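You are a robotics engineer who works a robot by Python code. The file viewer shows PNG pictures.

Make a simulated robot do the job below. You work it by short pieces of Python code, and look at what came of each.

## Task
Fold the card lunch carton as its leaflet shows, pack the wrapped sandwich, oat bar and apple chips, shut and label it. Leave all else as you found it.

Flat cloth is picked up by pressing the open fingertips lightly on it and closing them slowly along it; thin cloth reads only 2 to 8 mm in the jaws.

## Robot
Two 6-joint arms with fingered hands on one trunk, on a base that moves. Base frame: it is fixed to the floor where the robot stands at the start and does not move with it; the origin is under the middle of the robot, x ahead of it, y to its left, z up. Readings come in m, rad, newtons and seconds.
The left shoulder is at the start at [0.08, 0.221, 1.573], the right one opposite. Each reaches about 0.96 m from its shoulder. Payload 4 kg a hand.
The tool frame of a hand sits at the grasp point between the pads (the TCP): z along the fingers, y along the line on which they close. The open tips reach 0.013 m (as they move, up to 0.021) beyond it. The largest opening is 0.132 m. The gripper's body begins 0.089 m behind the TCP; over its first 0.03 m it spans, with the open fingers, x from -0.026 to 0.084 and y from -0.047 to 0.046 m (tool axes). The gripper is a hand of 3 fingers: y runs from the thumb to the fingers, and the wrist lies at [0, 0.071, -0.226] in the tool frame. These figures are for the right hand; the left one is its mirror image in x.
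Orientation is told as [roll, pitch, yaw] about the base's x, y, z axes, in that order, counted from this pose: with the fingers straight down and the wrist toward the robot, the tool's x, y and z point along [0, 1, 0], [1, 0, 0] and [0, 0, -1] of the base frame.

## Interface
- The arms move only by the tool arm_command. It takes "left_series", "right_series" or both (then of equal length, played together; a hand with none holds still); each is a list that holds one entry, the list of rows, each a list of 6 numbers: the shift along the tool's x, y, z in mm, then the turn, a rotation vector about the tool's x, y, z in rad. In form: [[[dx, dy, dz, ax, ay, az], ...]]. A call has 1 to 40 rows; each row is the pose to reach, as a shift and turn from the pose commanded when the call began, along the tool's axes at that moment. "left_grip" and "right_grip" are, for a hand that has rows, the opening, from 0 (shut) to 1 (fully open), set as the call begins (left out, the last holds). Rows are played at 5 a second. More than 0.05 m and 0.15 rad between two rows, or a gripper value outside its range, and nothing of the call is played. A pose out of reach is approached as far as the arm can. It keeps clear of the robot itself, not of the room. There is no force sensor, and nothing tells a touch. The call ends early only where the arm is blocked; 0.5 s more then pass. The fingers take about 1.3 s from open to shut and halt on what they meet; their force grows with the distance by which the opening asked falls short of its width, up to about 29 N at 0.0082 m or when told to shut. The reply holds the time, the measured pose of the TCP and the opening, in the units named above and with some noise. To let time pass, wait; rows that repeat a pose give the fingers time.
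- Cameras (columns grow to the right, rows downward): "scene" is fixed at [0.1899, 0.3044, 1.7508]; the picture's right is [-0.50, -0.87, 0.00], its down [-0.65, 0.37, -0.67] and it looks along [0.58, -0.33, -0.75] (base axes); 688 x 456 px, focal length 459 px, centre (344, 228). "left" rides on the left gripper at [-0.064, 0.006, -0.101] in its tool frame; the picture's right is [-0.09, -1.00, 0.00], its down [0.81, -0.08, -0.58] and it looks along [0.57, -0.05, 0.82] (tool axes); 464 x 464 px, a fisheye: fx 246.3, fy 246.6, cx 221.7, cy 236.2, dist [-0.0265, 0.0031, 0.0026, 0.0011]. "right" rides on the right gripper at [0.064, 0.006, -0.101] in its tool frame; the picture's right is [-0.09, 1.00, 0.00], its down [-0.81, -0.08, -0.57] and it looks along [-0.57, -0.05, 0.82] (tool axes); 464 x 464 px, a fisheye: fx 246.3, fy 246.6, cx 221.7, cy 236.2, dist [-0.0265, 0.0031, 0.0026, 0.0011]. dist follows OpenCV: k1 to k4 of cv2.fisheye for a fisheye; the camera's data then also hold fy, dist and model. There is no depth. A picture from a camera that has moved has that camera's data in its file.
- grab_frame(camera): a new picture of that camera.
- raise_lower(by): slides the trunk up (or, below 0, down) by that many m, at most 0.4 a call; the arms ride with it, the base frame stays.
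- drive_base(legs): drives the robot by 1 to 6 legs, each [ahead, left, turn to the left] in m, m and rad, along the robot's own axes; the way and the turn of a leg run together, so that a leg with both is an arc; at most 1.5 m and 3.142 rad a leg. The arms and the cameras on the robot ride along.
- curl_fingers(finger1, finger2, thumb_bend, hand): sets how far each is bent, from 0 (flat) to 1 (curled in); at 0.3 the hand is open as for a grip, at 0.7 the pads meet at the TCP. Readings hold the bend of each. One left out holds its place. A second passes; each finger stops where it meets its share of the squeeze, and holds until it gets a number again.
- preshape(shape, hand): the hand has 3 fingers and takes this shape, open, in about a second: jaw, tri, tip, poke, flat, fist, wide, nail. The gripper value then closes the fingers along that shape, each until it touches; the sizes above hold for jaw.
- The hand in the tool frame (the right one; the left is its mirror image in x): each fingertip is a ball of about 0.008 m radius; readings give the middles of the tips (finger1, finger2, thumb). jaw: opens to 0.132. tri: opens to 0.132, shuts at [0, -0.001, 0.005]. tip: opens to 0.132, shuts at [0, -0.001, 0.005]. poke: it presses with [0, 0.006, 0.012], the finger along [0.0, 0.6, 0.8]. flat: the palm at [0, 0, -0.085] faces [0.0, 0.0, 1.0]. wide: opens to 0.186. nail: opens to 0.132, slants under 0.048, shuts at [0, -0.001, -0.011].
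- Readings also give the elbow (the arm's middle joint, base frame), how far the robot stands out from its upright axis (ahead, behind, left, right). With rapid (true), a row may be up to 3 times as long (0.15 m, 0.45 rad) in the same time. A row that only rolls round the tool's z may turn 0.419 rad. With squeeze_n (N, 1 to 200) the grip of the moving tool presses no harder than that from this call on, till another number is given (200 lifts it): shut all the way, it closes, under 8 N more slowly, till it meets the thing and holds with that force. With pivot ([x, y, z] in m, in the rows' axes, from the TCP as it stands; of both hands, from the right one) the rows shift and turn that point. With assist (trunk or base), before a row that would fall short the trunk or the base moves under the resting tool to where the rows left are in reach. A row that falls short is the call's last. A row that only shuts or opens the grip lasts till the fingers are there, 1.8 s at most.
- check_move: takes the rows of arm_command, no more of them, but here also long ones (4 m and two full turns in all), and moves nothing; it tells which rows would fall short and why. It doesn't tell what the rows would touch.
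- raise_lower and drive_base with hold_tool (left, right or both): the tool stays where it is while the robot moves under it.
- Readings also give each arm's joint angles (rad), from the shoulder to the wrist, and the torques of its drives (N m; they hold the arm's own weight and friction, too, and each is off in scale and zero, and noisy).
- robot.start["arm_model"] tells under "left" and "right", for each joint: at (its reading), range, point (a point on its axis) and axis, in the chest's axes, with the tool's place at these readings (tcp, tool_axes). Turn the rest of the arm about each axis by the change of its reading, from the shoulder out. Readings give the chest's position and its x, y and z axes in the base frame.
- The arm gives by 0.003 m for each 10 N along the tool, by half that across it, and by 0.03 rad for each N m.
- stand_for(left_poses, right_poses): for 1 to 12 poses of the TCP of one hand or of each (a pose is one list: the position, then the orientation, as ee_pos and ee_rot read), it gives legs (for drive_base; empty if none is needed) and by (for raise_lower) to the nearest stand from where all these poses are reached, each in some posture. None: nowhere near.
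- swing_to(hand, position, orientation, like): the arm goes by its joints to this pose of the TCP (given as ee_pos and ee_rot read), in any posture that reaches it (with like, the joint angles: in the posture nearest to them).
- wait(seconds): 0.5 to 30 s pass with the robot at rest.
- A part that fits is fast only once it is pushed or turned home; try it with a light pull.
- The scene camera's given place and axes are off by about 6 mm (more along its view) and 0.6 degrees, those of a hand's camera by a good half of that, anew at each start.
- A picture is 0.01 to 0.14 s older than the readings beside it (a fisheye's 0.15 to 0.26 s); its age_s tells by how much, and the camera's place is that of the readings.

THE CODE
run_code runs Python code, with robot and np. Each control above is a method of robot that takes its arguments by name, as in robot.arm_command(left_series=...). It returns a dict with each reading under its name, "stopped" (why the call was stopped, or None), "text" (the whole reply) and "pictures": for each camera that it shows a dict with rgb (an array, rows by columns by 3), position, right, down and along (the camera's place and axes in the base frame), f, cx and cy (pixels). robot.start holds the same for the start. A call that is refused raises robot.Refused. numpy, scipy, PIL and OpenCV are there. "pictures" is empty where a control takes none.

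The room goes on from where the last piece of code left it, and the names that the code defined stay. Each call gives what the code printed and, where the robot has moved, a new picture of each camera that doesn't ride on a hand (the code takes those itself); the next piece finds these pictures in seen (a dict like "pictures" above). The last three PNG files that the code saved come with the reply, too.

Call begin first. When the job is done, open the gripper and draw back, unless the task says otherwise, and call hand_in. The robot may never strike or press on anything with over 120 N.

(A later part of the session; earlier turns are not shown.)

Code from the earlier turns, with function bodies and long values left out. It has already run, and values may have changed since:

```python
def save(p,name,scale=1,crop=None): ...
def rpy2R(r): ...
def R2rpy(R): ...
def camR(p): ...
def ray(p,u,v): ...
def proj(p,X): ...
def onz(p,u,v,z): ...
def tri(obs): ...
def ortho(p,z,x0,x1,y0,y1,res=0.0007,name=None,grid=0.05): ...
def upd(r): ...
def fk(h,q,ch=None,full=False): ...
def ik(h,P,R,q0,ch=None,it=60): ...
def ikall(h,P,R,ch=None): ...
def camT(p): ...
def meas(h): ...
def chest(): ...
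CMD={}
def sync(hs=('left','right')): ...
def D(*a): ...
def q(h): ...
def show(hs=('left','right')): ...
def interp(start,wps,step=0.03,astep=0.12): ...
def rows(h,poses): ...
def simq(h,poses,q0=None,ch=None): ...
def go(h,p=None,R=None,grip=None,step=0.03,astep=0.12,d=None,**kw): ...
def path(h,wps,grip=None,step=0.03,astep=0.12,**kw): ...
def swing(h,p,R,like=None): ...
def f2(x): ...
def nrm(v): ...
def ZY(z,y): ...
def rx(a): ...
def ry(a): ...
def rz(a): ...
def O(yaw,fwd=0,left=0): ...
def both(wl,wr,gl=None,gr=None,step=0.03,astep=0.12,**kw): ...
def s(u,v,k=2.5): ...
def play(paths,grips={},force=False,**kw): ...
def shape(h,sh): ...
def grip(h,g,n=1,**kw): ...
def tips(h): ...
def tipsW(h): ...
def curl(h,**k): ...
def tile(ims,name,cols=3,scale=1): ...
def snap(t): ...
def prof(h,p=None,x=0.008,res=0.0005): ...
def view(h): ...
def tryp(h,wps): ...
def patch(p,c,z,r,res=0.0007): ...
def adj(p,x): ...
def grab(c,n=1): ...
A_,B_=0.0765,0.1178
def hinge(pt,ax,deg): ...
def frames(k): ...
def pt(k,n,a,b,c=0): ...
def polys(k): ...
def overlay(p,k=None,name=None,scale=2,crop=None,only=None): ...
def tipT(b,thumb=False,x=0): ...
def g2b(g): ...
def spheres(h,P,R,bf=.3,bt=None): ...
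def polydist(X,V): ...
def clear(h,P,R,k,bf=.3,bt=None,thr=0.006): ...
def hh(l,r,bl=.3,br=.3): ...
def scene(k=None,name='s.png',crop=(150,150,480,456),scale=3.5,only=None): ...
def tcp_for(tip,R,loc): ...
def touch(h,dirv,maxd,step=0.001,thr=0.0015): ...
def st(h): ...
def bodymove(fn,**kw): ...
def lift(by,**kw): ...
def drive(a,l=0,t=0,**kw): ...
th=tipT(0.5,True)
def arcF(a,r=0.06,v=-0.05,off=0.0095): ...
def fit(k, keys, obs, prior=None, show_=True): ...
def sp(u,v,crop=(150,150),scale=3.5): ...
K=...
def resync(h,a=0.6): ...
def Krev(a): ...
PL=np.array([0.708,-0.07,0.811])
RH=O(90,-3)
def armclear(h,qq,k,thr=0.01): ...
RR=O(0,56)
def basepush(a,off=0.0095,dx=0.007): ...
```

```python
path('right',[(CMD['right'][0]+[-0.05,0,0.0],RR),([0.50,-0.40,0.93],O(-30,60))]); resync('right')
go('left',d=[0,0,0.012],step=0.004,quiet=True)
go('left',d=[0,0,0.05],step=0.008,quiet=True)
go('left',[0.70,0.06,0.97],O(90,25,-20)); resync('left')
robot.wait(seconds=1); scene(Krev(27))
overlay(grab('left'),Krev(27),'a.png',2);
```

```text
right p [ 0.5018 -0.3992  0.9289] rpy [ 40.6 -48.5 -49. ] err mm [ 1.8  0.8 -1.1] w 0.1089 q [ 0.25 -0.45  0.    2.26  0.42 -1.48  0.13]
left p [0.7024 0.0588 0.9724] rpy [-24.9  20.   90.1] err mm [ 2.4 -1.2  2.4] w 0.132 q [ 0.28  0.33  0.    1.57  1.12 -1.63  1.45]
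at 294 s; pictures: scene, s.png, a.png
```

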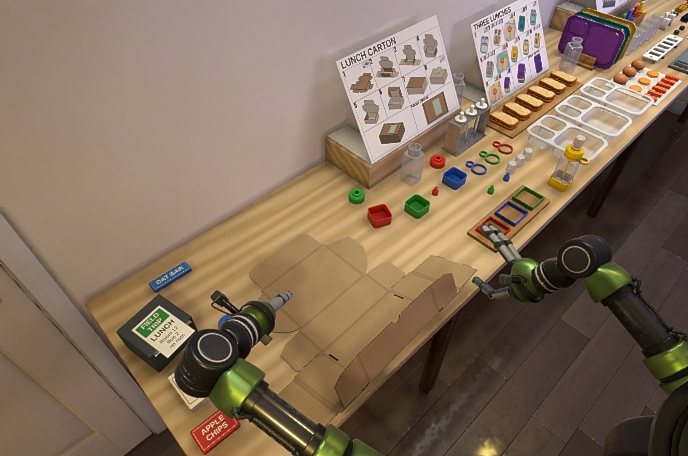

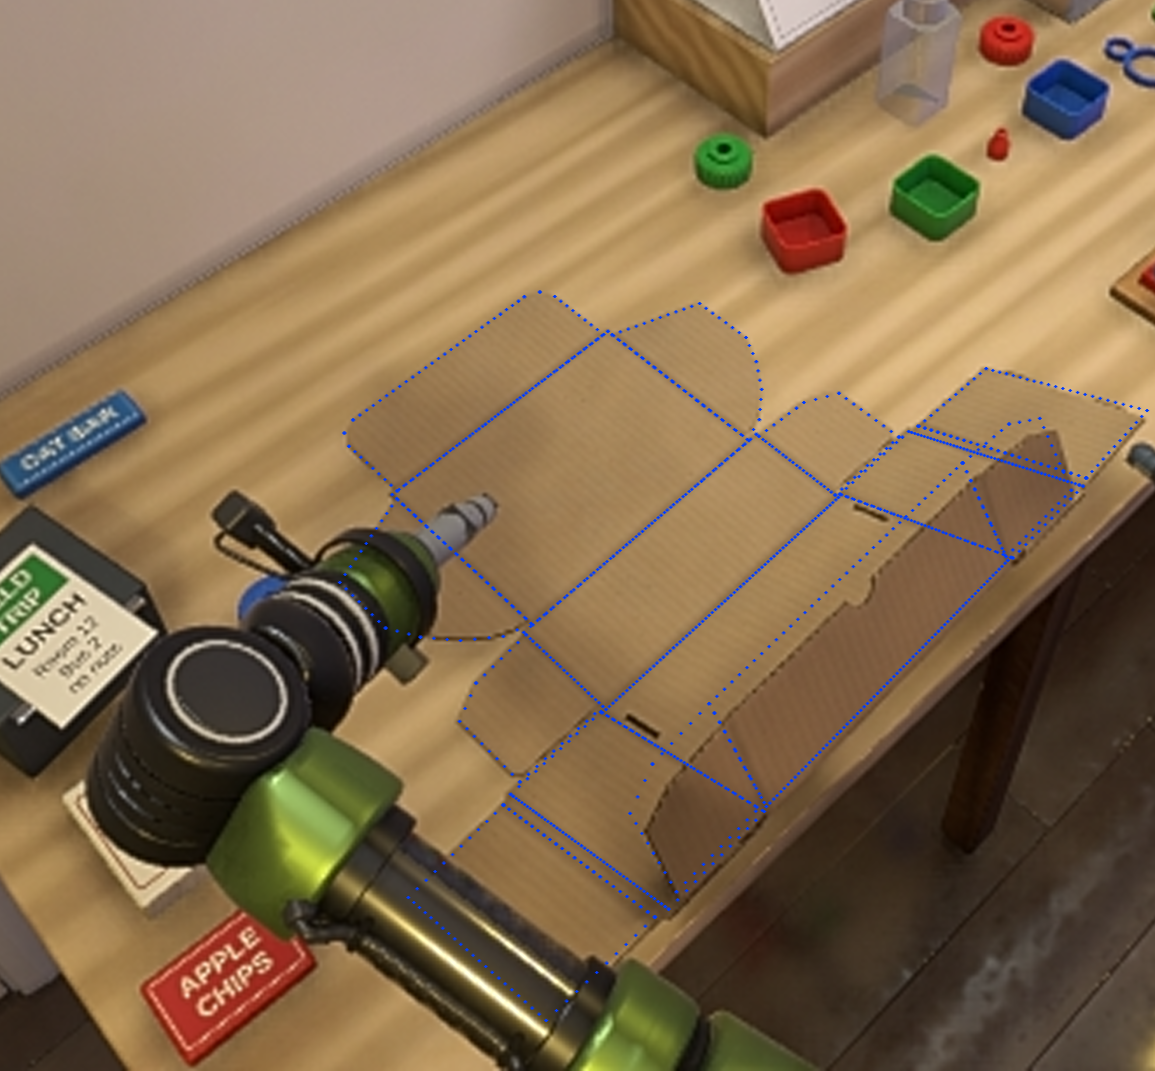

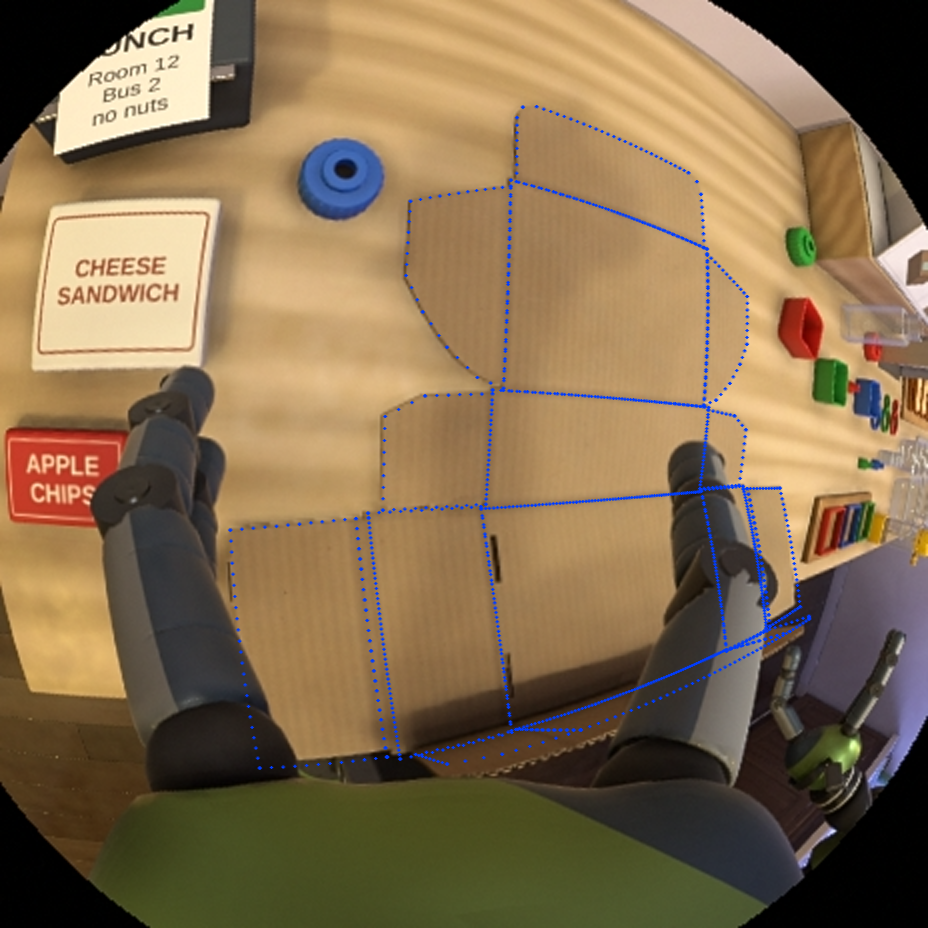

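```python
K['F']=92
def Kb(b):
    m=np.clip((b-27)/46,0,1); return dict(K,B=b,L=-5+20*m)
def pushB(b,lat=-0.108,off=0.0095,d=0.05):
    k=Kb(b); t=np.clip((b-20)/90,0,1)
    z=nrm([0.15-0.25*t,0.82,-0.55+0.1*t]); y=ry(-(10+70*t))@np.array([0,0,1.]); R=ZY(z,y)
    return tcp_for(pt(k,'L',A_+.0795+d,lat,-off),R,th),R
ch=chest(); ch2=(ch[0]+[0.11,0,-0.07],ch[1])
PL=np.array([0.585,0.072,0.812]); RH=O(90,0)
print(ik('left',PL,RH,q('left'),ch2))
qq=np.array([0,0.5,0,1.2,0.5,-1.5,-0.5])
for b in range(18,132,12):
    P_,R_=pushB(b); qq,e=ik('right',P_,R_,qq,ch2); k=Kb(b)
    print(b,P_.round(3),round(e,4),qq.round(2),clear('right',P_,R_,k,.3,.5),clear('left',PL,RH,k,.52))
```

```text
(array([ 0.2352, -0.0482,  0.    ,  1.9459,  0.7449, -1.9701,  1.6123]), np.float64(4.575292764600489e-05))
18 [ 0.772 -0.242  0.865] 0.0 [ 0.01  0.31  0.    1.52  0.27 -1.64 -1.5 ] {'L': ('thtip', 2), 'dR': ('thd', -9)} {'SL': ('thtip', -2), 'aL': ('thtip', -2), 'bL': ('f1tip', -2), 'table': ('f1tip', -2)}
30 [ 0.756 -0.243  0.89 ] 0.0 [ 0.02  0.27  0.    1.65  0.29 -1.63 -1.63] {'L': ('thtip', 2), 'dR': ('thd', -8)} {'SL': ('thtip', -2), 'aL': ('thtip', -2), 'bL': ('f1tip', -2), 'table': ('f1tip', -2)}
42 [ 0.733 -0.246  0.915] 0.0 [ 0.04  0.2   0.    1.79  0.34 -1.6  -1.8 ] {'L': ('thtip', 2), 'dR': ('thp', -10)} {'SL': ('thtip', -2), 'aL': ('thtip', -2), 'bL': ('f1tip', -2), 'table': ('f1tip', -2)}
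54 [ 0.704 -0.25   0.934] 0.0 [ 0.07  0.13  0.    1.92  0.41 -1.57 -1.97] {'L': ('thtip', 2), 'dR': ('thp', -9)} {'SL': ('thtip', -2), 'aL': ('thtip', -2), 'bL': ('f1tip', -2), 'table': ('f1tip', -2)}
66 [ 0.671 -0.254  0.946] 0.0 [ 0.11  0.05  0.    2.03  0.5  -1.53 -2.13] {'L': ('thtip', 2), 'dR': ('thp', -8)} {'SL': ('thtip', -2), 'aL': ('thtip', -2), 'bL': ('f1tip', -2), 'table': ('f1tip', -2)}
78 [ 0.639 -0.26   0.951] 0.0 [ 0.16 -0.02  0.    2.1   0.61 -1.5  -2.31] {'L': ('thtip', 2), 'dR': ('thp', -6)} {'SL': ('thtip', -2), 'aL': ('thtip', -2), 'bL': ('f1tip', -2), 'table': ('f1tip', -2)}
90 [ 0.609 -0.265  0.949] 0.0 [ 0.21 -0.1   0.    2.14  0.74 -1.47 -2.49] {'L': ('thtip', 2), 'dR': ('palm', 0)} {'SL': ('thtip', -2), 'aL': ('thtip', -2), 'bL': ('f1tip', -2), 'table': ('f1tip', -2)}
102 [ 0.58  -0.27   0.941] 0.0 [ 0.27 -0.17  0.    2.16  0.87 -1.45 -2.69] {'L': ('thtip', 2), 'dR': ('thtip', 2)} {'SL': ('thtip', -2), 'aL': ('thtip', -2), 'bL': ('f1tip', -2), 'table': ('f1tip', -2)}
114 [ 0.554 -0.274  0.929] 0.0 [ 0.32 -0.23  0.    2.16  0.97 -1.45 -2.85] {'L': ('thtip', 2), 'dR': ('thtip', 2)} {'SL': ('thtip', -2), 'aL': ('thtip', -2), 'bL': ('f1tip', -2), 'table': ('f1tip', -2)}
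126 [ 0.531 -0.275  0.915] 0.0 [ 0.35 -0.3   0.    2.17  0.99 -1.45 -2.91] {'L': ('thtip', 2), 'dR': ('thtip', 2)} {'eBL': ('thp', 6), 'SL': ('thtip', -2), 'aL': ('thtip', -2), 'bL': ('f1tip', -2), 'table': ('f1tip', -2)}
at 294 s; pictures: none, as the robot has not moved
```

```python
th=tipT(0.55,True)
def pushB(b,lat=-0.122,off=0.0095,d=0.05):
    k=Kb(b); t=np.clip((b-20)/90,0,1); t2=np.clip((b-20)/40,0,1)
    z=nrm([0.10-0.2*t,0.85,-0.50+0.2*t2]); y=ry(-(10+58*t))@np.array([0,0,1.]); R=ZY(z,y)
    return tcp_for(pt(k,'L',A_+.0795+d,lat,-off),R,th),R
go('left',[0.56,0.10,1.0],O(90,35)); 
go('right',[0.52,-0.50,0.98],O(-20,55))
drive(0.10); lift(-0.03)
RH=O(90,5)
qq=np.array([0,0.5,0,1.2,0.5,-1.5,-0.5])
for b in range(18,132,12):
    P_,R_=pushB(b); qq,e=ik('right',P_,R_,qq); k=Kb(b)
    print(b,P_.round(3),round(e,4),qq.round(2),clear('right',P_,R_,k,.3,.55),armclear('right',qq,k))
ql=ik('left',PL,RH,q('left')); print(ql, armclear('left',ql[0],Kb(127)))
print(tryp('left',[([0.60,0.072,0.90],O(90,15)),([0.595,0.072,0.86],RH)]), clear('left',np.array([0.595,0.072,0.85]),RH,Krev(27),.52))
```

```text
left p [0.5609 0.0987 1.0011] rpy [-35.4   0.1  90.2] err mm [ 0.9 -1.3  1.1] w 0.132 q [ 0.35 -0.08  0.    2.22  0.88 -1.74  1.33]
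right p [ 0.5033 -0.4082  0.9332] rpy [ 39.6 -48.6 -47.8] err mm [-16.7  91.8 -46.8] w 0.1089 q [ 0.29 -0.44  0.    2.26  0.42 -1.53  0.1 ]
{'right hand out of reach, approached as far as the arm can': "row 1 (row 1: the arm would meet the robot's body; short by 0.018 m and 0.035 rad)"}
chest [ 0.1512 -0.1606  1.4087] heading [0.1862, -0.1212, 0.231]
chest [ 0.1523 -0.1608  1.3812] heading [0.1861, -0.1212, 0.231]
18 [ 0.773 -0.263  0.859] 0.0001 [ 0.07  0.37  0.    1.28  0.35 -1.5  -1.66] {'dR': ('thp', -6)} {}
30 [ 0.76  -0.265  0.885] 0.0 [ 0.1   0.32  0.    1.4   0.41 -1.5  -1.77] {'dR': ('thp', -5)} {}
42 [ 0.739 -0.268  0.912] 0.0 [ 0.13  0.25  0.    1.53  0.5  -1.5  -1.9 ] {'dR': ('thp', -5)} {}
54 [ 0.713 -0.272  0.933] 0.0 [ 0.18  0.18  0.    1.64  0.61 -1.49 -2.02] {'dR': ('thp', -2)} {}
66 [ 0.682 -0.275  0.947] 0.0 [ 0.21  0.11  0.    1.74  0.7  -1.49 -2.15] {'dR': ('thtip', 1)} {}
78 [ 0.65  -0.278  0.952] 0.0 [ 0.25  0.03  0.    1.83  0.77 -1.47 -2.29] {'dR': ('thtip', 1)} {}
90 [ 0.62  -0.281  0.951] 0.0 [ 0.29 -0.04  0.    1.89  0.85 -1.46 -2.45] {'dR': ('thtip', 1)} {}
102 [ 0.591 -0.285  0.944] 0.0 [ 0.33 -0.11  0.    1.92  0.95 -1.45 -2.63] {'dR': ('thtip', 2)} {}
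114 [ 0.565 -0.287  0.933] 0.0 [ 0.37 -0.17  0.    1.93  1.02 -1.45 -2.77] {'dR': ('thtip', 1)} {}
126 [ 0.541 -0.288  0.919] 0.0 [ 0.4  -0.23  0.    1.94  1.03 -1.45 -2.82] {'dR': ('thtip', 1)} {}
(array([ 0.2404, -0.0884,  0.    ,  1.8611,  0.7195, -1.814 ,  1.4653]), np.float64(4.47739011787103e-06)) {}
(np.float64(0.0), array([ 0.23, -0.04,  0.  ,  1.95,  0.75, -1.91,  1.57])) {}
at 300 s; pictures: scene
```

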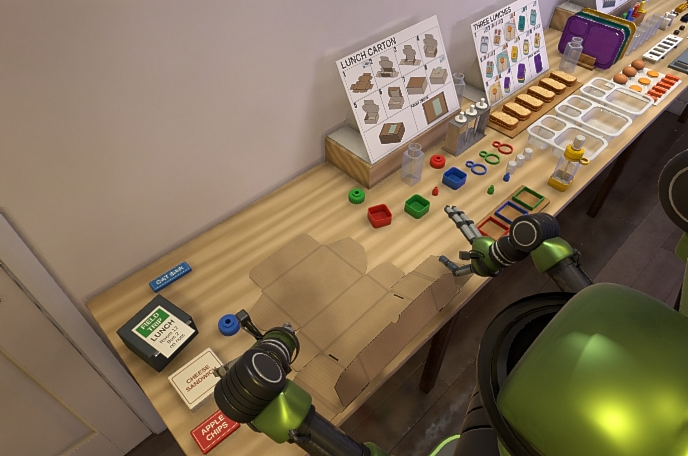

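```python
sync(['right'])
path('right',[(CMD['right'][0]+[0.06,0,0.03],CMD['right'][1]),([0.74,-0.40,0.96],O(10,40,20))]); resync('right')
path('left',[([0.60,0.072,0.90],O(90,15)),([0.595,0.072,0.86],RH)],grip=0.45); resync('left')
go('left',[0.585,0.072,0.825],step=0.005); go('left',[0.585,0.072,0.8085],step=0.004); st('left')
p=scene(Kb(18))
```

```text
IK fail right 0.0521 [ 0.19  0.21  0.    1.91  0.28 -2.01 -0.18]
Traceback (most recent call last):
  File "code44", line 3, in <module>
    path('right',[(CMD['right'][0]+[0.06,0,0.03],CMD['right'][1]),([0.74,-0.40,0.96],O(10,40,20))]); resync('right')
    ~~~~^^^^^^^^^^^^^^^^^^^^^^^^^^^^^^^^^^^^^^^^^^^^^^^^^^^^^^^^^^^^^^^^^^^^^^^^^^^^^^^^^^^^^^^^^^^
  File "code7", line 59, in path
    return play({h:interp(CMD[h],wps,step,astep)},{h:grip},**kw)
  File "code15", line 6, in play
    print('IK fail',h,round(e,4),Q[-1].round(2)); raise RuntimeError('ik')
                                                  ^^^^^^^^^^^^^^^^^^^^^^^^
RuntimeError: ik
at 300 s; pictures: none, as the robot has not moved
```

```python
wps=[(CMD['right'][0]+[0.06,0,0.025],CMD['right'][1]),([0.76,-0.37,0.94],rz(10)@O(0,65))]
print(tryp('right',wps)); path('right',wps); resync('right')
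path('left',[([0.60,0.072,0.90],O(90,15)),([0.595,0.072,0.86],RH)],grip=0.45); resync('left')
go('left',[0.585,0.072,0.825],step=0.005); go('left',[0.585,0.072,0.8085],step=0.004); st('left')
p=scene(Kb(18))
```

```text
(np.float64(0.0), array([ 0.05, -0.02,  0.  ,  1.98,  0.1 , -1.53, -0.21]))
right p [ 0.7618 -0.3728  0.9385] rpy [  0.2 -65.1   9.7] err mm [ 1.8 -2.8 -1.5] w 0.1088 q [ 0.06 -0.03  0.    1.99  0.1  -1.53 -0.21]
left p [0.5945 0.069  0.8615] rpy [-5.6  0.3 90.4] err mm [-0.5 -3.   1.5] w 0.0478 q [ 0.23 -0.06  0.    1.98  0.75 -1.91  1.58]
left p [0.5862 0.0707 0.8245] rpy [-5.6  0.3 90.4] err mm [ 1.2 -1.3 -0.5] w 0.0589 q [ 0.24 -0.1   0.    1.92  0.73 -1.83  1.49]
left p [0.5862 0.0702 0.818 ] rpy [-5.1 -0.1 90.4] err mm [ 1.2 -1.8  9.5] w 0.0602 q [ 0.24 -0.09  0.    1.88  0.72 -1.82  1.48]
left lag [-1.2  1.8 -9.5] tips [[0.5985, 0.1085, 0.8152], [0.5743, 0.1067, 0.8133], [0.5865, 0.031, 0.8141]] tau [-0.55  0.36 -0.11 -0.4  -0.74  0.71 -0.16]
at 308 s; pictures: scene, s.png
```

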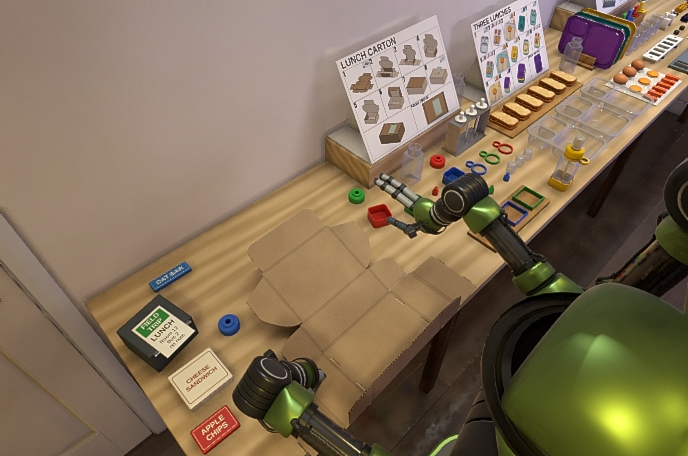

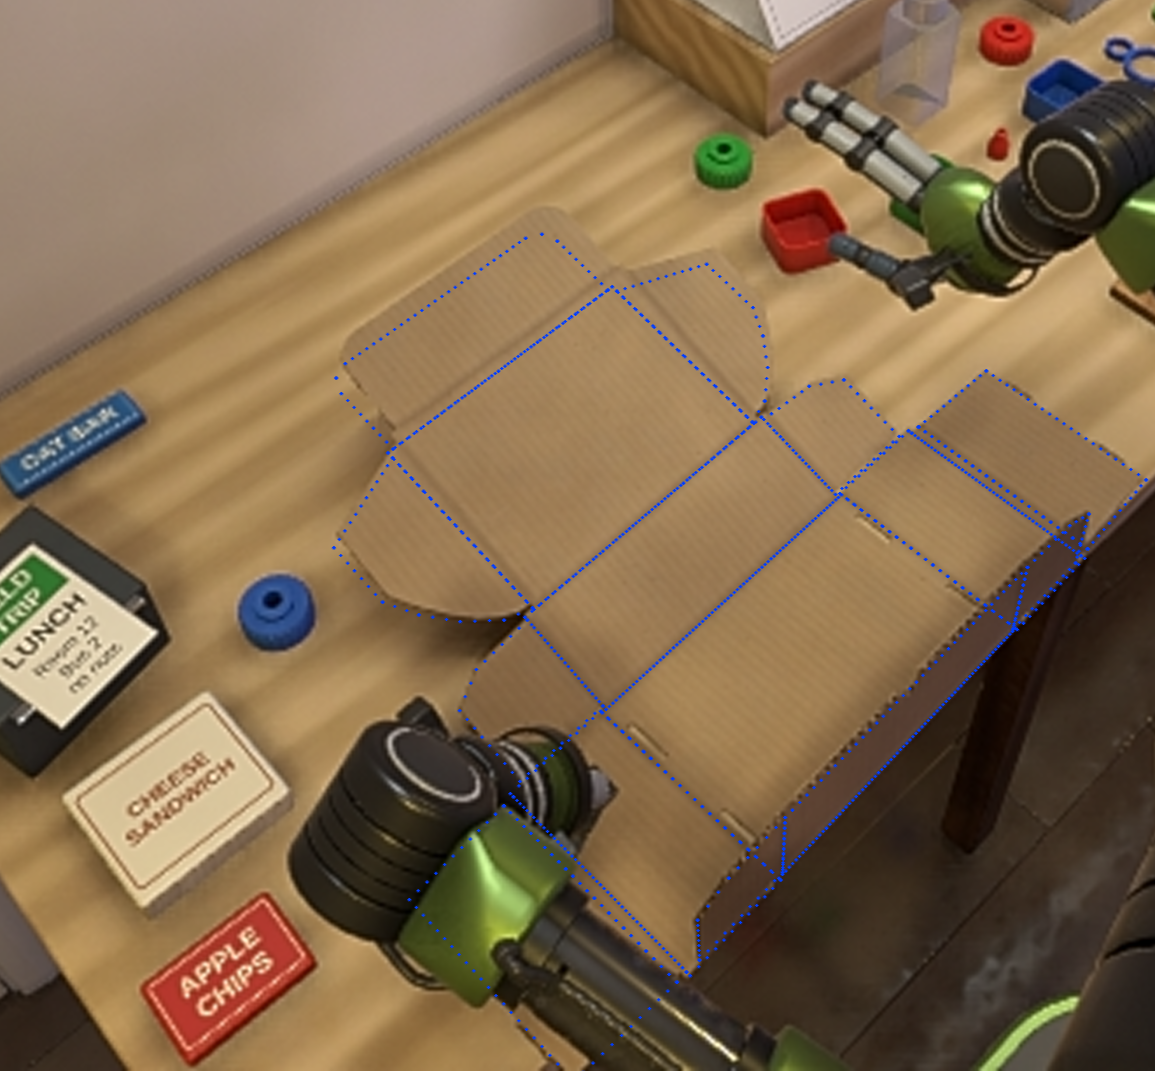

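```python
go('left',d=[0,0,0.002],quiet=True)
curl('right',finger1=0.25,finger2=0.25,thumb_bend=0.55)
P0,R0_=pushB(18)
wps=[(P0+[0,-0.07,0.05],R0_),(P0+[0,-0.06,0.0],R0_)]
print(tryp('right',wps)); path('right',wps); resync('right')
go('right',P0+[0,-0.005,0],R0_,step=0.01); st('right')
overlay(grab('right'),Kb(22),'a.png',2);
```

```text
(np.float64(0.0), array([ 0.19,  0.39,  0.  ,  1.24,  0.36, -1.52, -1.77]))
right p [ 0.7722 -0.3209  0.862 ] rpy [-18.3 -57.9 104.8] err mm [-0.6  1.8  3. ] w 0.0994 q [ 0.19  0.38  0.    1.27  0.36 -1.54 -1.76]
right p [ 0.7724 -0.2681  0.8578] rpy [-19.8 -57.6 105.9] err mm [-0.5 -0.4 -1.2] w 0.0994 q [ 0.08  0.35  0.    1.3   0.35 -1.5  -1.67]
right lag [0.5 0.4 1.2] tips [[0.7496, -0.2236, 0.9217], [0.7734, -0.2254, 0.9253], [0.7785, -0.2824, 0.8269]] tau [-1.71 15.26 -4.28  7.57  0.49  0.14 -0.11]
at 316 s; pictures: scene, a.png
```

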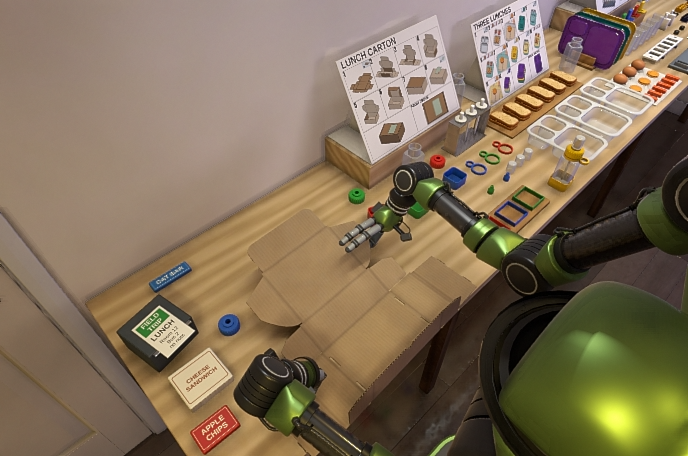

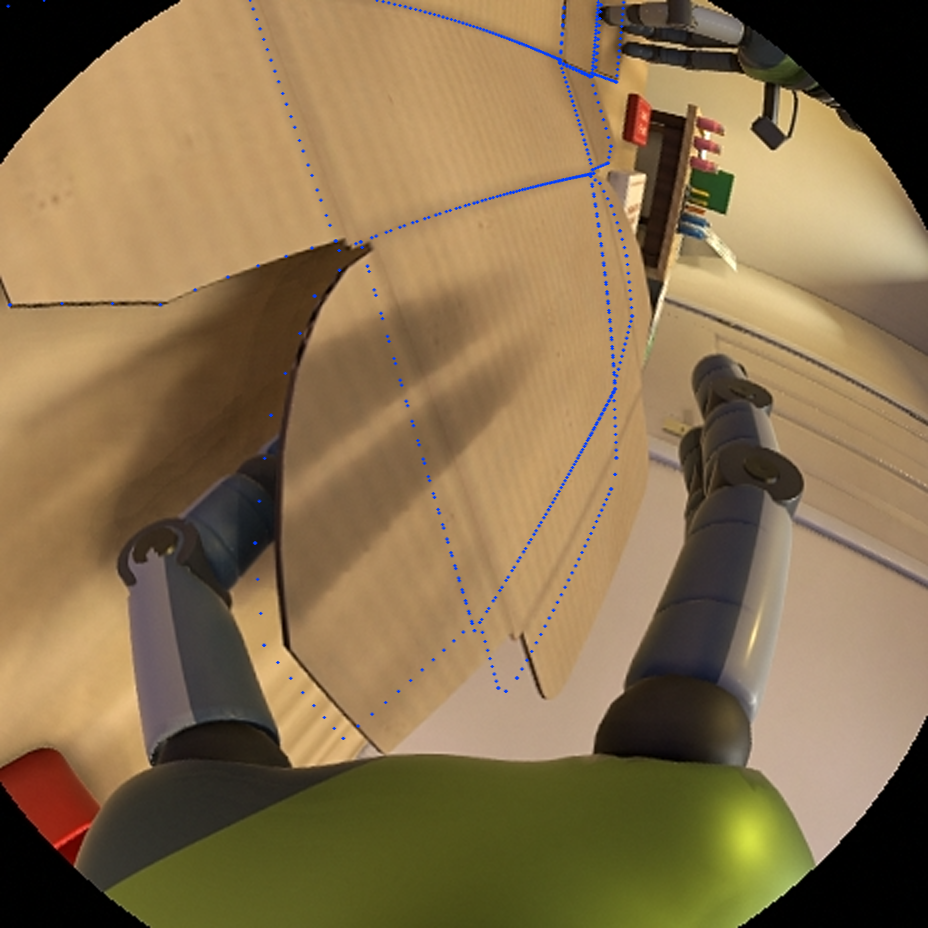

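```python
path('right',[pushB(b,lat=-0.122+0.012*min(1,(b-18)/45)) for b in range(21,91,3)],step=0.012); st('right'); st('left')
overlay(grab('right'),Kb(90),'a.png',2); scene(Kb(90));
```

```text
right p [ 0.6204 -0.2705  0.9505] rpy [-66.9 -31.6 171. ] err mm [ 0.8 -1.2 -0.8] w 0.1049 q [ 0.26 -0.06  0.    1.91  0.84 -1.43 -2.44]
right lag [-0.8  1.2  0.8] tips [[0.5465, -0.2602, 0.9822], [0.5606, -0.2536, 1.0007], [0.6536, -0.2725, 0.9286]] tau [-2.13  5.66 -3.79  7.35  1.04 -0.26 -0.12]
left lag [-0.7  1.5 -7.3] tips [[0.5981, 0.1088, 0.8153], [0.5742, 0.109, 0.8113], [0.586, 0.0314, 0.8136]] tau [-0.05  1.57  0.01  1.21 -0.27  0.9  -0.21]
at 321 s; pictures: scene, a.png, s.png
```

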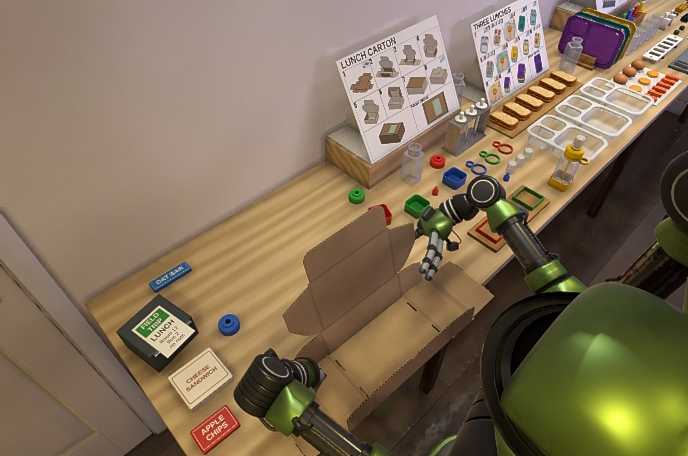

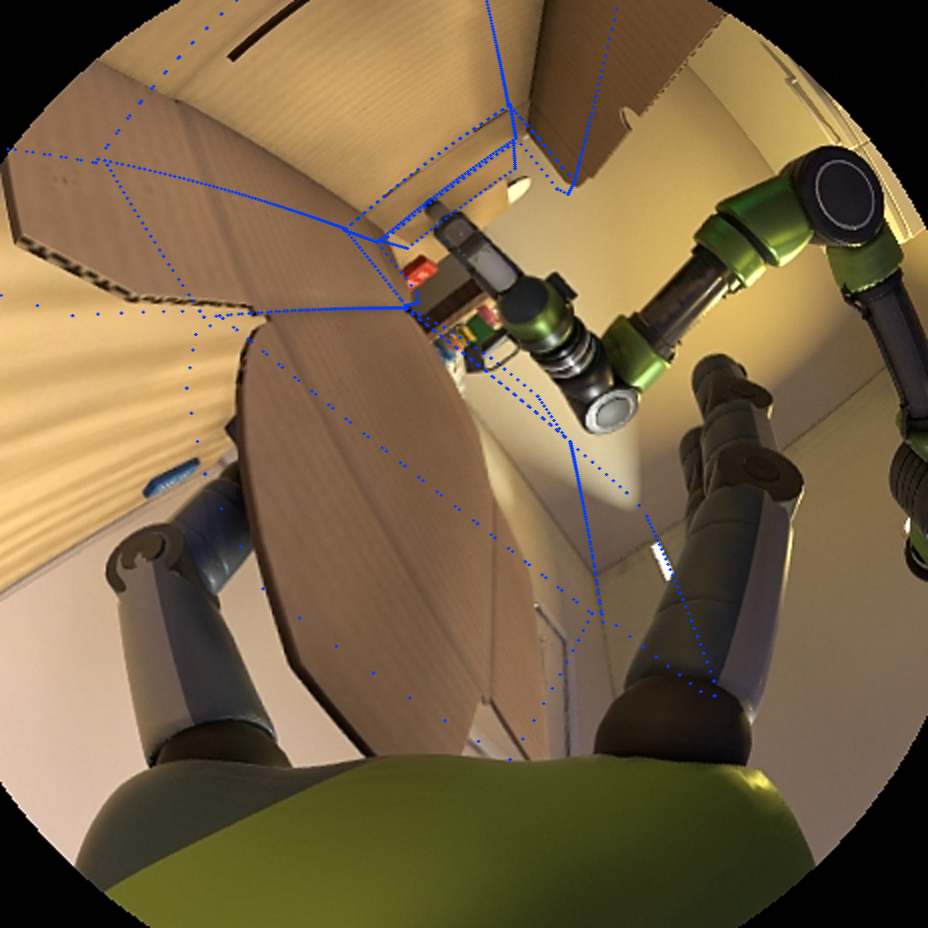

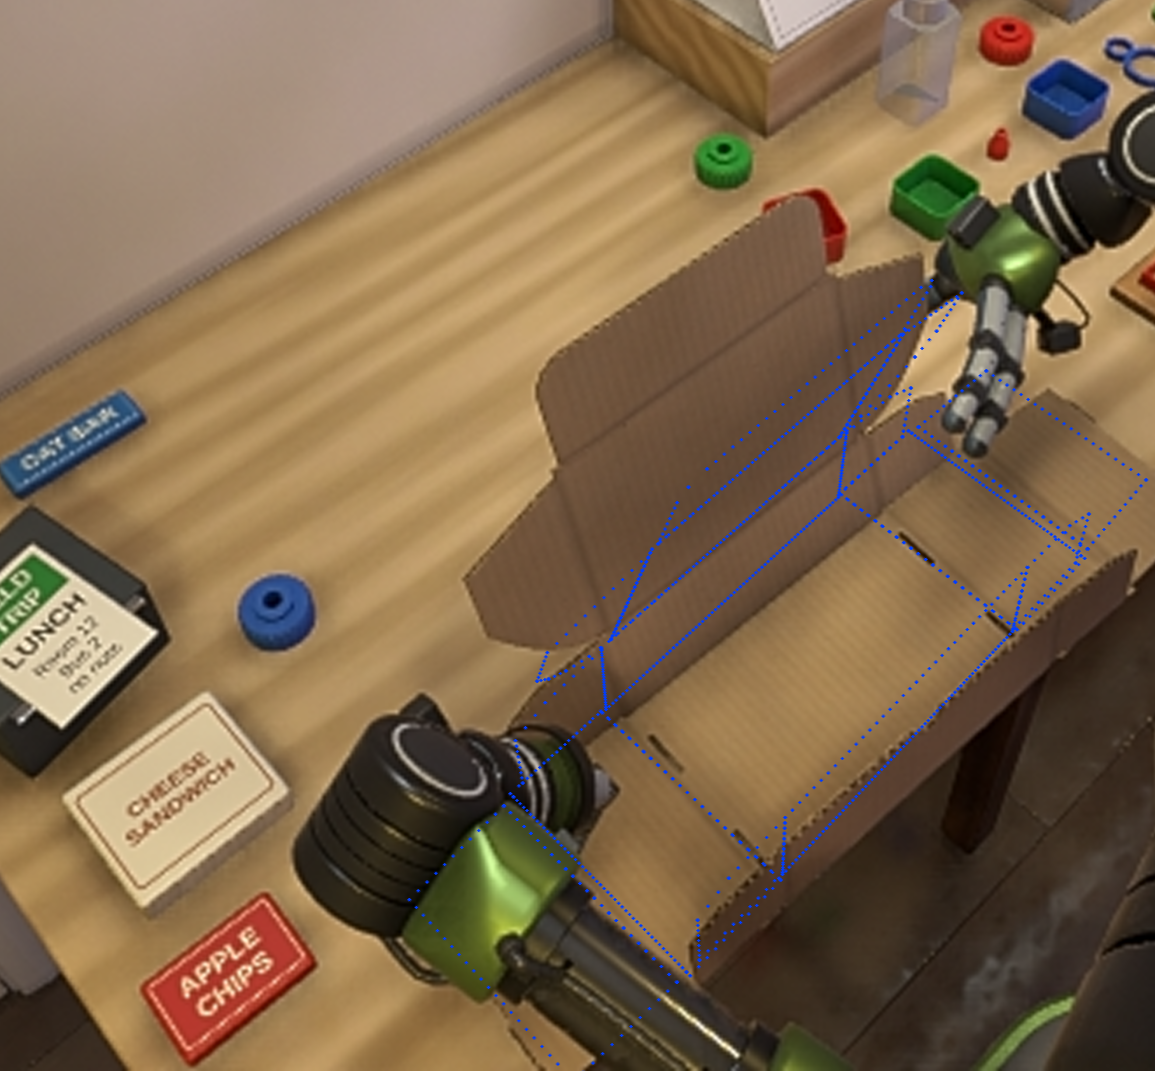

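```python
p=grab('scene',3)
Kn=fit(dict(K,B=70,L=10),['x','y','yaw','B','L','z'],[(p,'base',(A_,-.1145),sp(885,513)),(p,'base',(A_,.1145),sp(622,717)),(p,'base',(.0415,-.1113),sp(916,548)),(p,'base',(.0415,.1113),sp(666,754)),(p,'bR',(.0715,-B_-.163),sp(1050,392)),(p,'L',(A_+.0795,-.1065),sp(866,432)),(p,'L',(A_+.0795,.1065),sp(610,638)),(p,'L',(A_+.229,-.1065),sp(836,274)),(p,'L',(A_+.229,.1065),sp(557,467))])
overlay(grab('right'),Kn,'a.png',2); overlay(p,Kn,'s.png',3.5,(150,150,520,456));
```

```text
{'x': 0.5374, 'y': -0.1514, 'yaw': -1.7483, 'B': 77.4356, 'L': 0.0011, 'z': 0.8269} res [-1.7  1.2  0.5  1.5 -0.8  1.3 -0.4  1.4 -2.3  0.6 -1.1  2.6  0.5 -1.3  2.  -3.2  2.1 -3. ]
at 321 s; pictures: a.png, s.png
```

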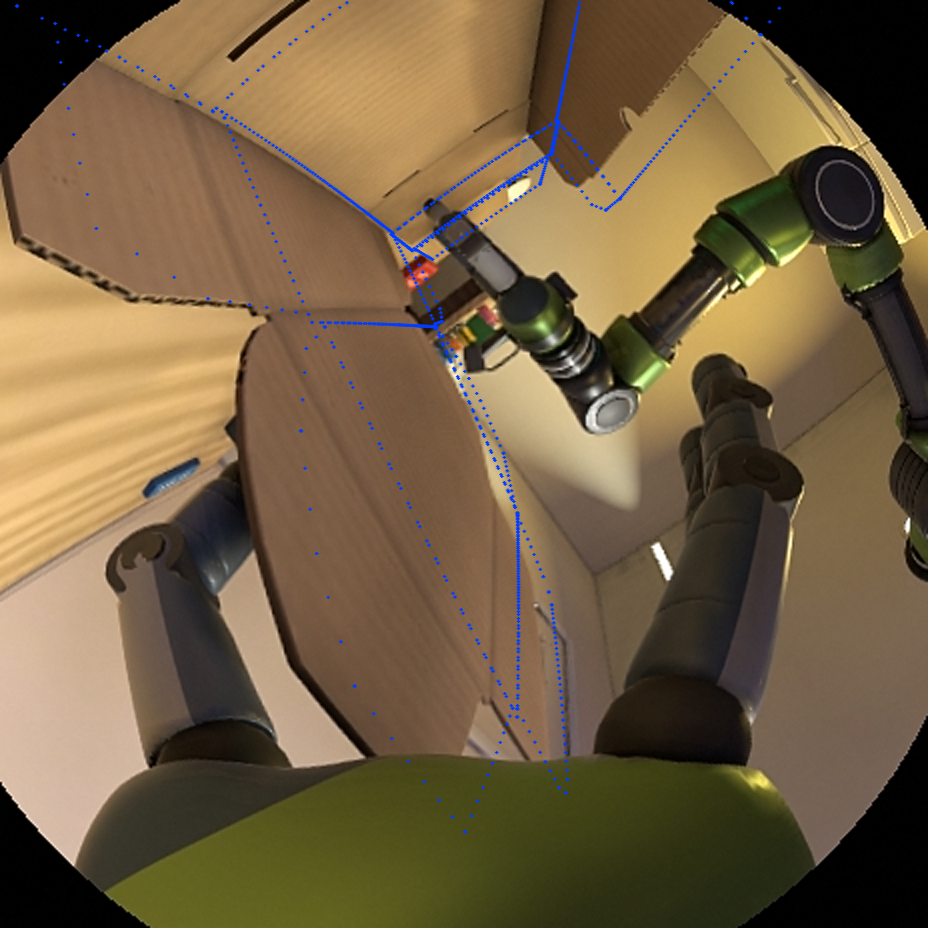

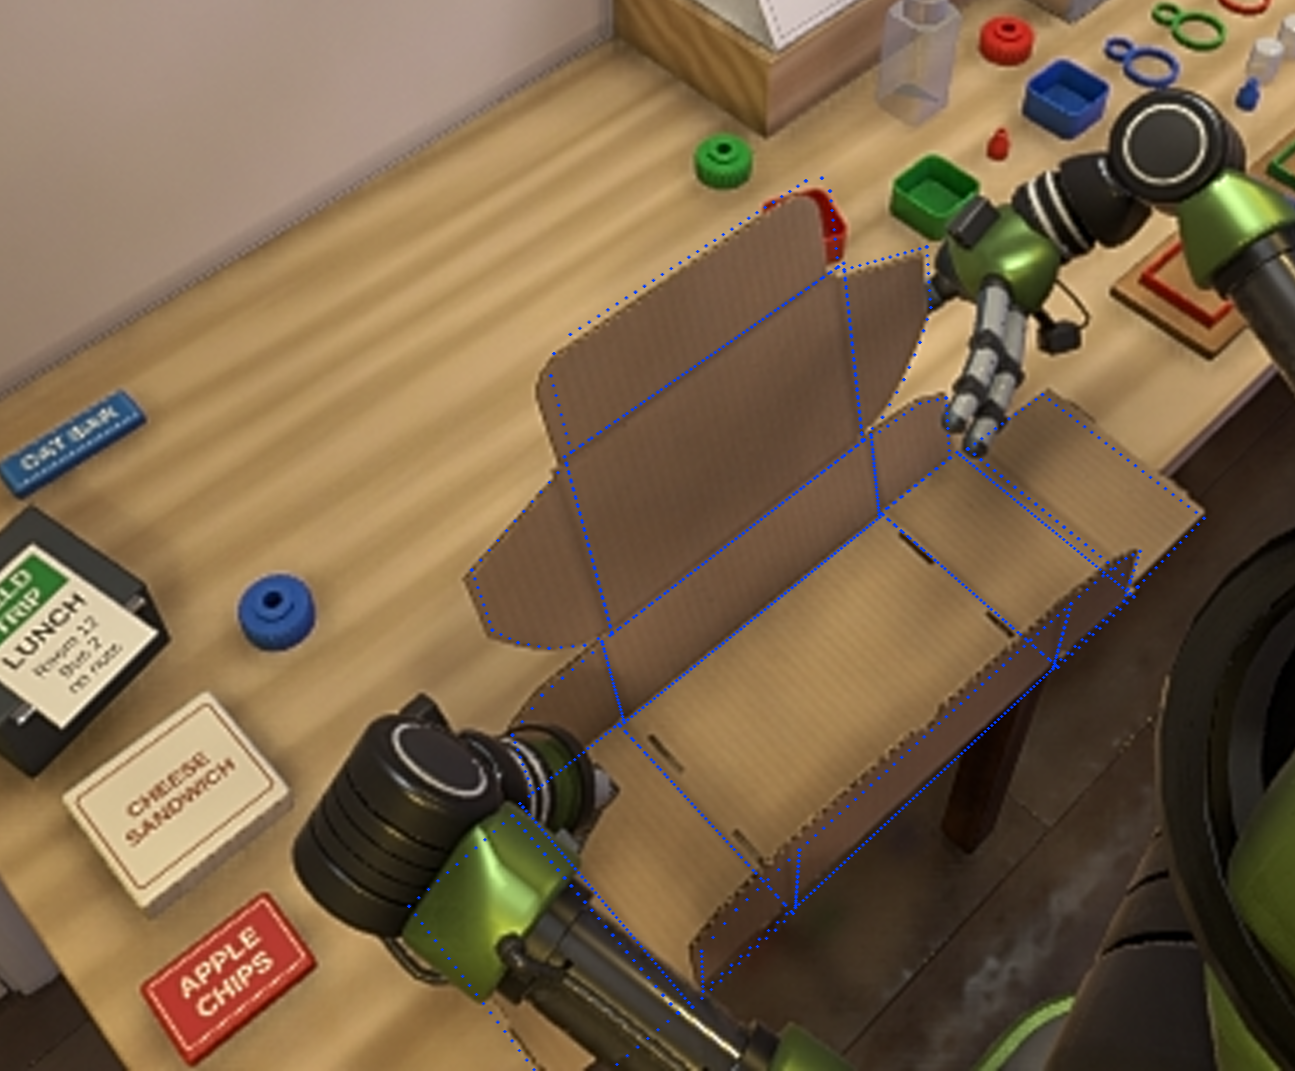

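```python
pr=grab('right')
def hp(u,v,s=2): return np.array([(u+.5)/s-.5,(v+.5)/s-.5])
obs=[(p,'base',(A_,-.1145),sp(885,513)),(p,'base',(A_,.1145),sp(622,717)),(p,'base',(.0415,-.1113),sp(916,548)),(p,'base',(.0415,.1113),sp(666,754)),(p,'bR',(.0715,-B_-.163),sp(1050,392)),(p,'L',(A_+.0795,-.1065),sp(866,432)),(p,'L',(A_+.0795,.1065),sp(610,638)),(p,'L',(A_+.229,-.1065),sp(836,274)),(p,'L',(A_+.229,.1065),sp(557,467)),
(pr,'B',(A_+.077,-.1145),hp(255,312)),(pr,'base',(A_,-.1145),hp(178,100)),(pr,'L',(A_+.229,-.1045),hp(487,703)),(pr,'base',(.0575,-.1113),hp(232,57)),(pr,'F',(-A_-.077,0),hp(637,120))]
Kn=fit(Kn,['x','y','yaw','B','L','z','roll','pitch','F','SR'],obs)
```

```text
{'x': 0.5444, 'y': -0.1615, 'yaw': -2.7553, 'B': 73.62, 'L': 3.9123, 'z': 0.8107, 'roll': -3.3068, 'pitch': -1.012, 'F': 91.3986, 'SR': -3.2519} res [-0.4 -0.8  2.  -0.1  0.2 -0.6  0.6 -0.3 -0.7 -0.2 -2.2  1.  -0.4 -2.3 -0.8 -1.7 -0.9  0.4  0.1 -1.2  1.  -0.7  0.6  0.  -0.9  0.9 -0.  -0. ]
at 321 s; pictures: none, as the robot has not moved
```

```python
K.update(x=0.5444,y=-0.161,yaw=-2.75,F=91.5)
def Kb(b):
    m=np.clip((b-35)/40,0,1); return dict(K,B=b,L=-2+17*m)
def pushB(b,d,lat=-0.088,off=0.0095):
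    k=Kb(b); t=np.clip((b-20)/90,0,1); t2=np.clip((b-20)/40,0,1)
    z=nrm([0.05-0.3*t,0.85,-0.45+0.15*t2]); y=ry(-(10+52*t))@np.array([0,0,1.]); R=ZY(z,y)
    return tcp_for(pt(k,'L',A_+.0795+d,lat,-off),R,th),R
qq=q('right')
for b in range(35,135,12):
    d=0.135-0.045*np.clip((b-45)/80,0,1)
    P_,R_=pushB(b,d); qq,e=ik('right',P_,R_,qq); k=Kb(b)
    print(b,P_.round(3),round(e,4),qq.round(2),clear('right',P_,R_,k,0.0,.55,0.01),armclear('right',qq,k),armclear('left',q('left'),k),clear('left',*meas('left'),k,.52).keys())
```

```text
35 [ 0.788 -0.252  0.943] 0.0 [ 0.09  0.45  0.    1.34  0.48 -1.58 -1.83] {'L': ('thd', 1), 'T': ('thd', 7), 'dR': ('thd', 2)} {} {} dict_keys(['SL', 'aL', 'bL', 'table'])
47 [ 0.748 -0.253  0.986] 0.0001 [ 0.11  0.36  0.    1.57  0.56 -1.66 -1.89] {'L': ('thtip', 2), 'T': ('thd', 9), 'dR': ('thd', 4)} {} {} dict_keys(['SL', 'aL', 'bL', 'table'])
59 [ 0.696 -0.254  1.011] 0.0 [ 0.15  0.25  0.    1.77  0.66 -1.71 -1.96] {'L': ('thtip', 1), 'dR': ('thd', 6)} {} {} dict_keys(['SL', 'aL', 'bL', 'table'])
71 [ 0.642 -0.254  1.022] 0.0 [ 0.17  0.13  0.    1.94  0.73 -1.73 -2.05] {'L': ('thtip', 1), 'dR': ('thd', 8)} {} {} dict_keys(['SL', 'aL', 'bL', 'table'])
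83 [ 0.596 -0.254  1.018] 0.0 [ 0.2   0.02  0.    2.05  0.8  -1.71 -2.18] {'L': ('thtip', 1), 'dR': ('thd', 9)} {} {} dict_keys(['SL', 'aL', 'bL', 'table'])
95 [ 0.556 -0.255  1.006] 0.0 [ 0.24 -0.08  0.    2.11  0.86 -1.69 -2.33] {'L': ('thtip', 1), 'dR': ('thd', 9)} {} {} dict_keys(['SL', 'aL', 'bL', 'table'])
107 [ 0.521 -0.256  0.986] 0.0 [ 0.27 -0.18  0.    2.12  0.94 -1.65 -2.51] {'L': ('thtip', 1), 'dR': ('thd', 10)} {} {} dict_keys(['SL', 'aL', 'bL', 'table'])
119 [ 0.492 -0.255  0.963] 0.0 [ 0.3  -0.27  0.    2.12  0.96 -1.62 -2.61] {'L': ('thtip', 1), 'dR': ('thd', 9)} {} {} dict_keys(['eBL', 'SL', 'aL', 'bL', 'table'])
131 [ 0.467 -0.254  0.938] 0.0 [ 0.33 -0.34  0.    2.11  0.96 -1.59 -2.7 ] {'L': ('thtip', 2), 'dR': ('thd', 8)} {} {} dict_keys(['eBL', 'SL', 'aL', 'bL', 'table'])
at 321 s; pictures: none, as the robot has not moved
```

```python
curl('right',finger1=0.02,finger2=0.02)
path('right',[pushB(b,d,lat) for b,d,lat in [(62,0.055,-0.11),(50,0.075,-0.108),(42,0.11,-0.098),(42,0.135,-0.088)]],step=0.012)
scene(Kb(42),'a.png')
def dd(b): return 0.135-0.045*np.clip((b-45)/80,0,1)
path('right',[pushB(b,dd(b)) for b in range(45,100,3)],step=0.015); st('right'); st('left')
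p=scene(Kb(99)); pr=grab('right'); overlay(pr,Kb(99),'b.png',1.5);
```

```text
right p [ 0.766  -0.2525  0.9679] rpy [-43.7 -56.4 140.5] err mm [-0.6  0.5 -2. ] w 0.1331 q [ 0.1   0.38  0.    1.5   0.52 -1.64 -1.86]
right p [ 0.5429 -0.2534  0.9983] rpy [ -67.2  -34.  -179.4] err mm [-0.7  1.6 -1.8] w 0.1441 q [ 0.26 -0.13  0.    2.13  0.9  -1.67 -2.4 ]
right lag [ 0.7 -1.6  1.8] tips [[0.4547, -0.2702, 1.0496], [0.4684, -0.2582, 1.0667], [0.5857, -0.2418, 0.9628]] tau [-1.41  4.71 -4.27  6.7   0.71 -0.02 -0.12]
left lag [-0.6  0.1 -8.3] tips [[0.598, 0.1102, 0.8164], [0.5744, 0.1093, 0.8129], [0.5863, 0.0327, 0.8141]] tau [-0.52  0.35  0.32  0.73  0.12  0.51 -0.1 ]
at 330 s; pictures: scene, a.png, s.png, b.png
```

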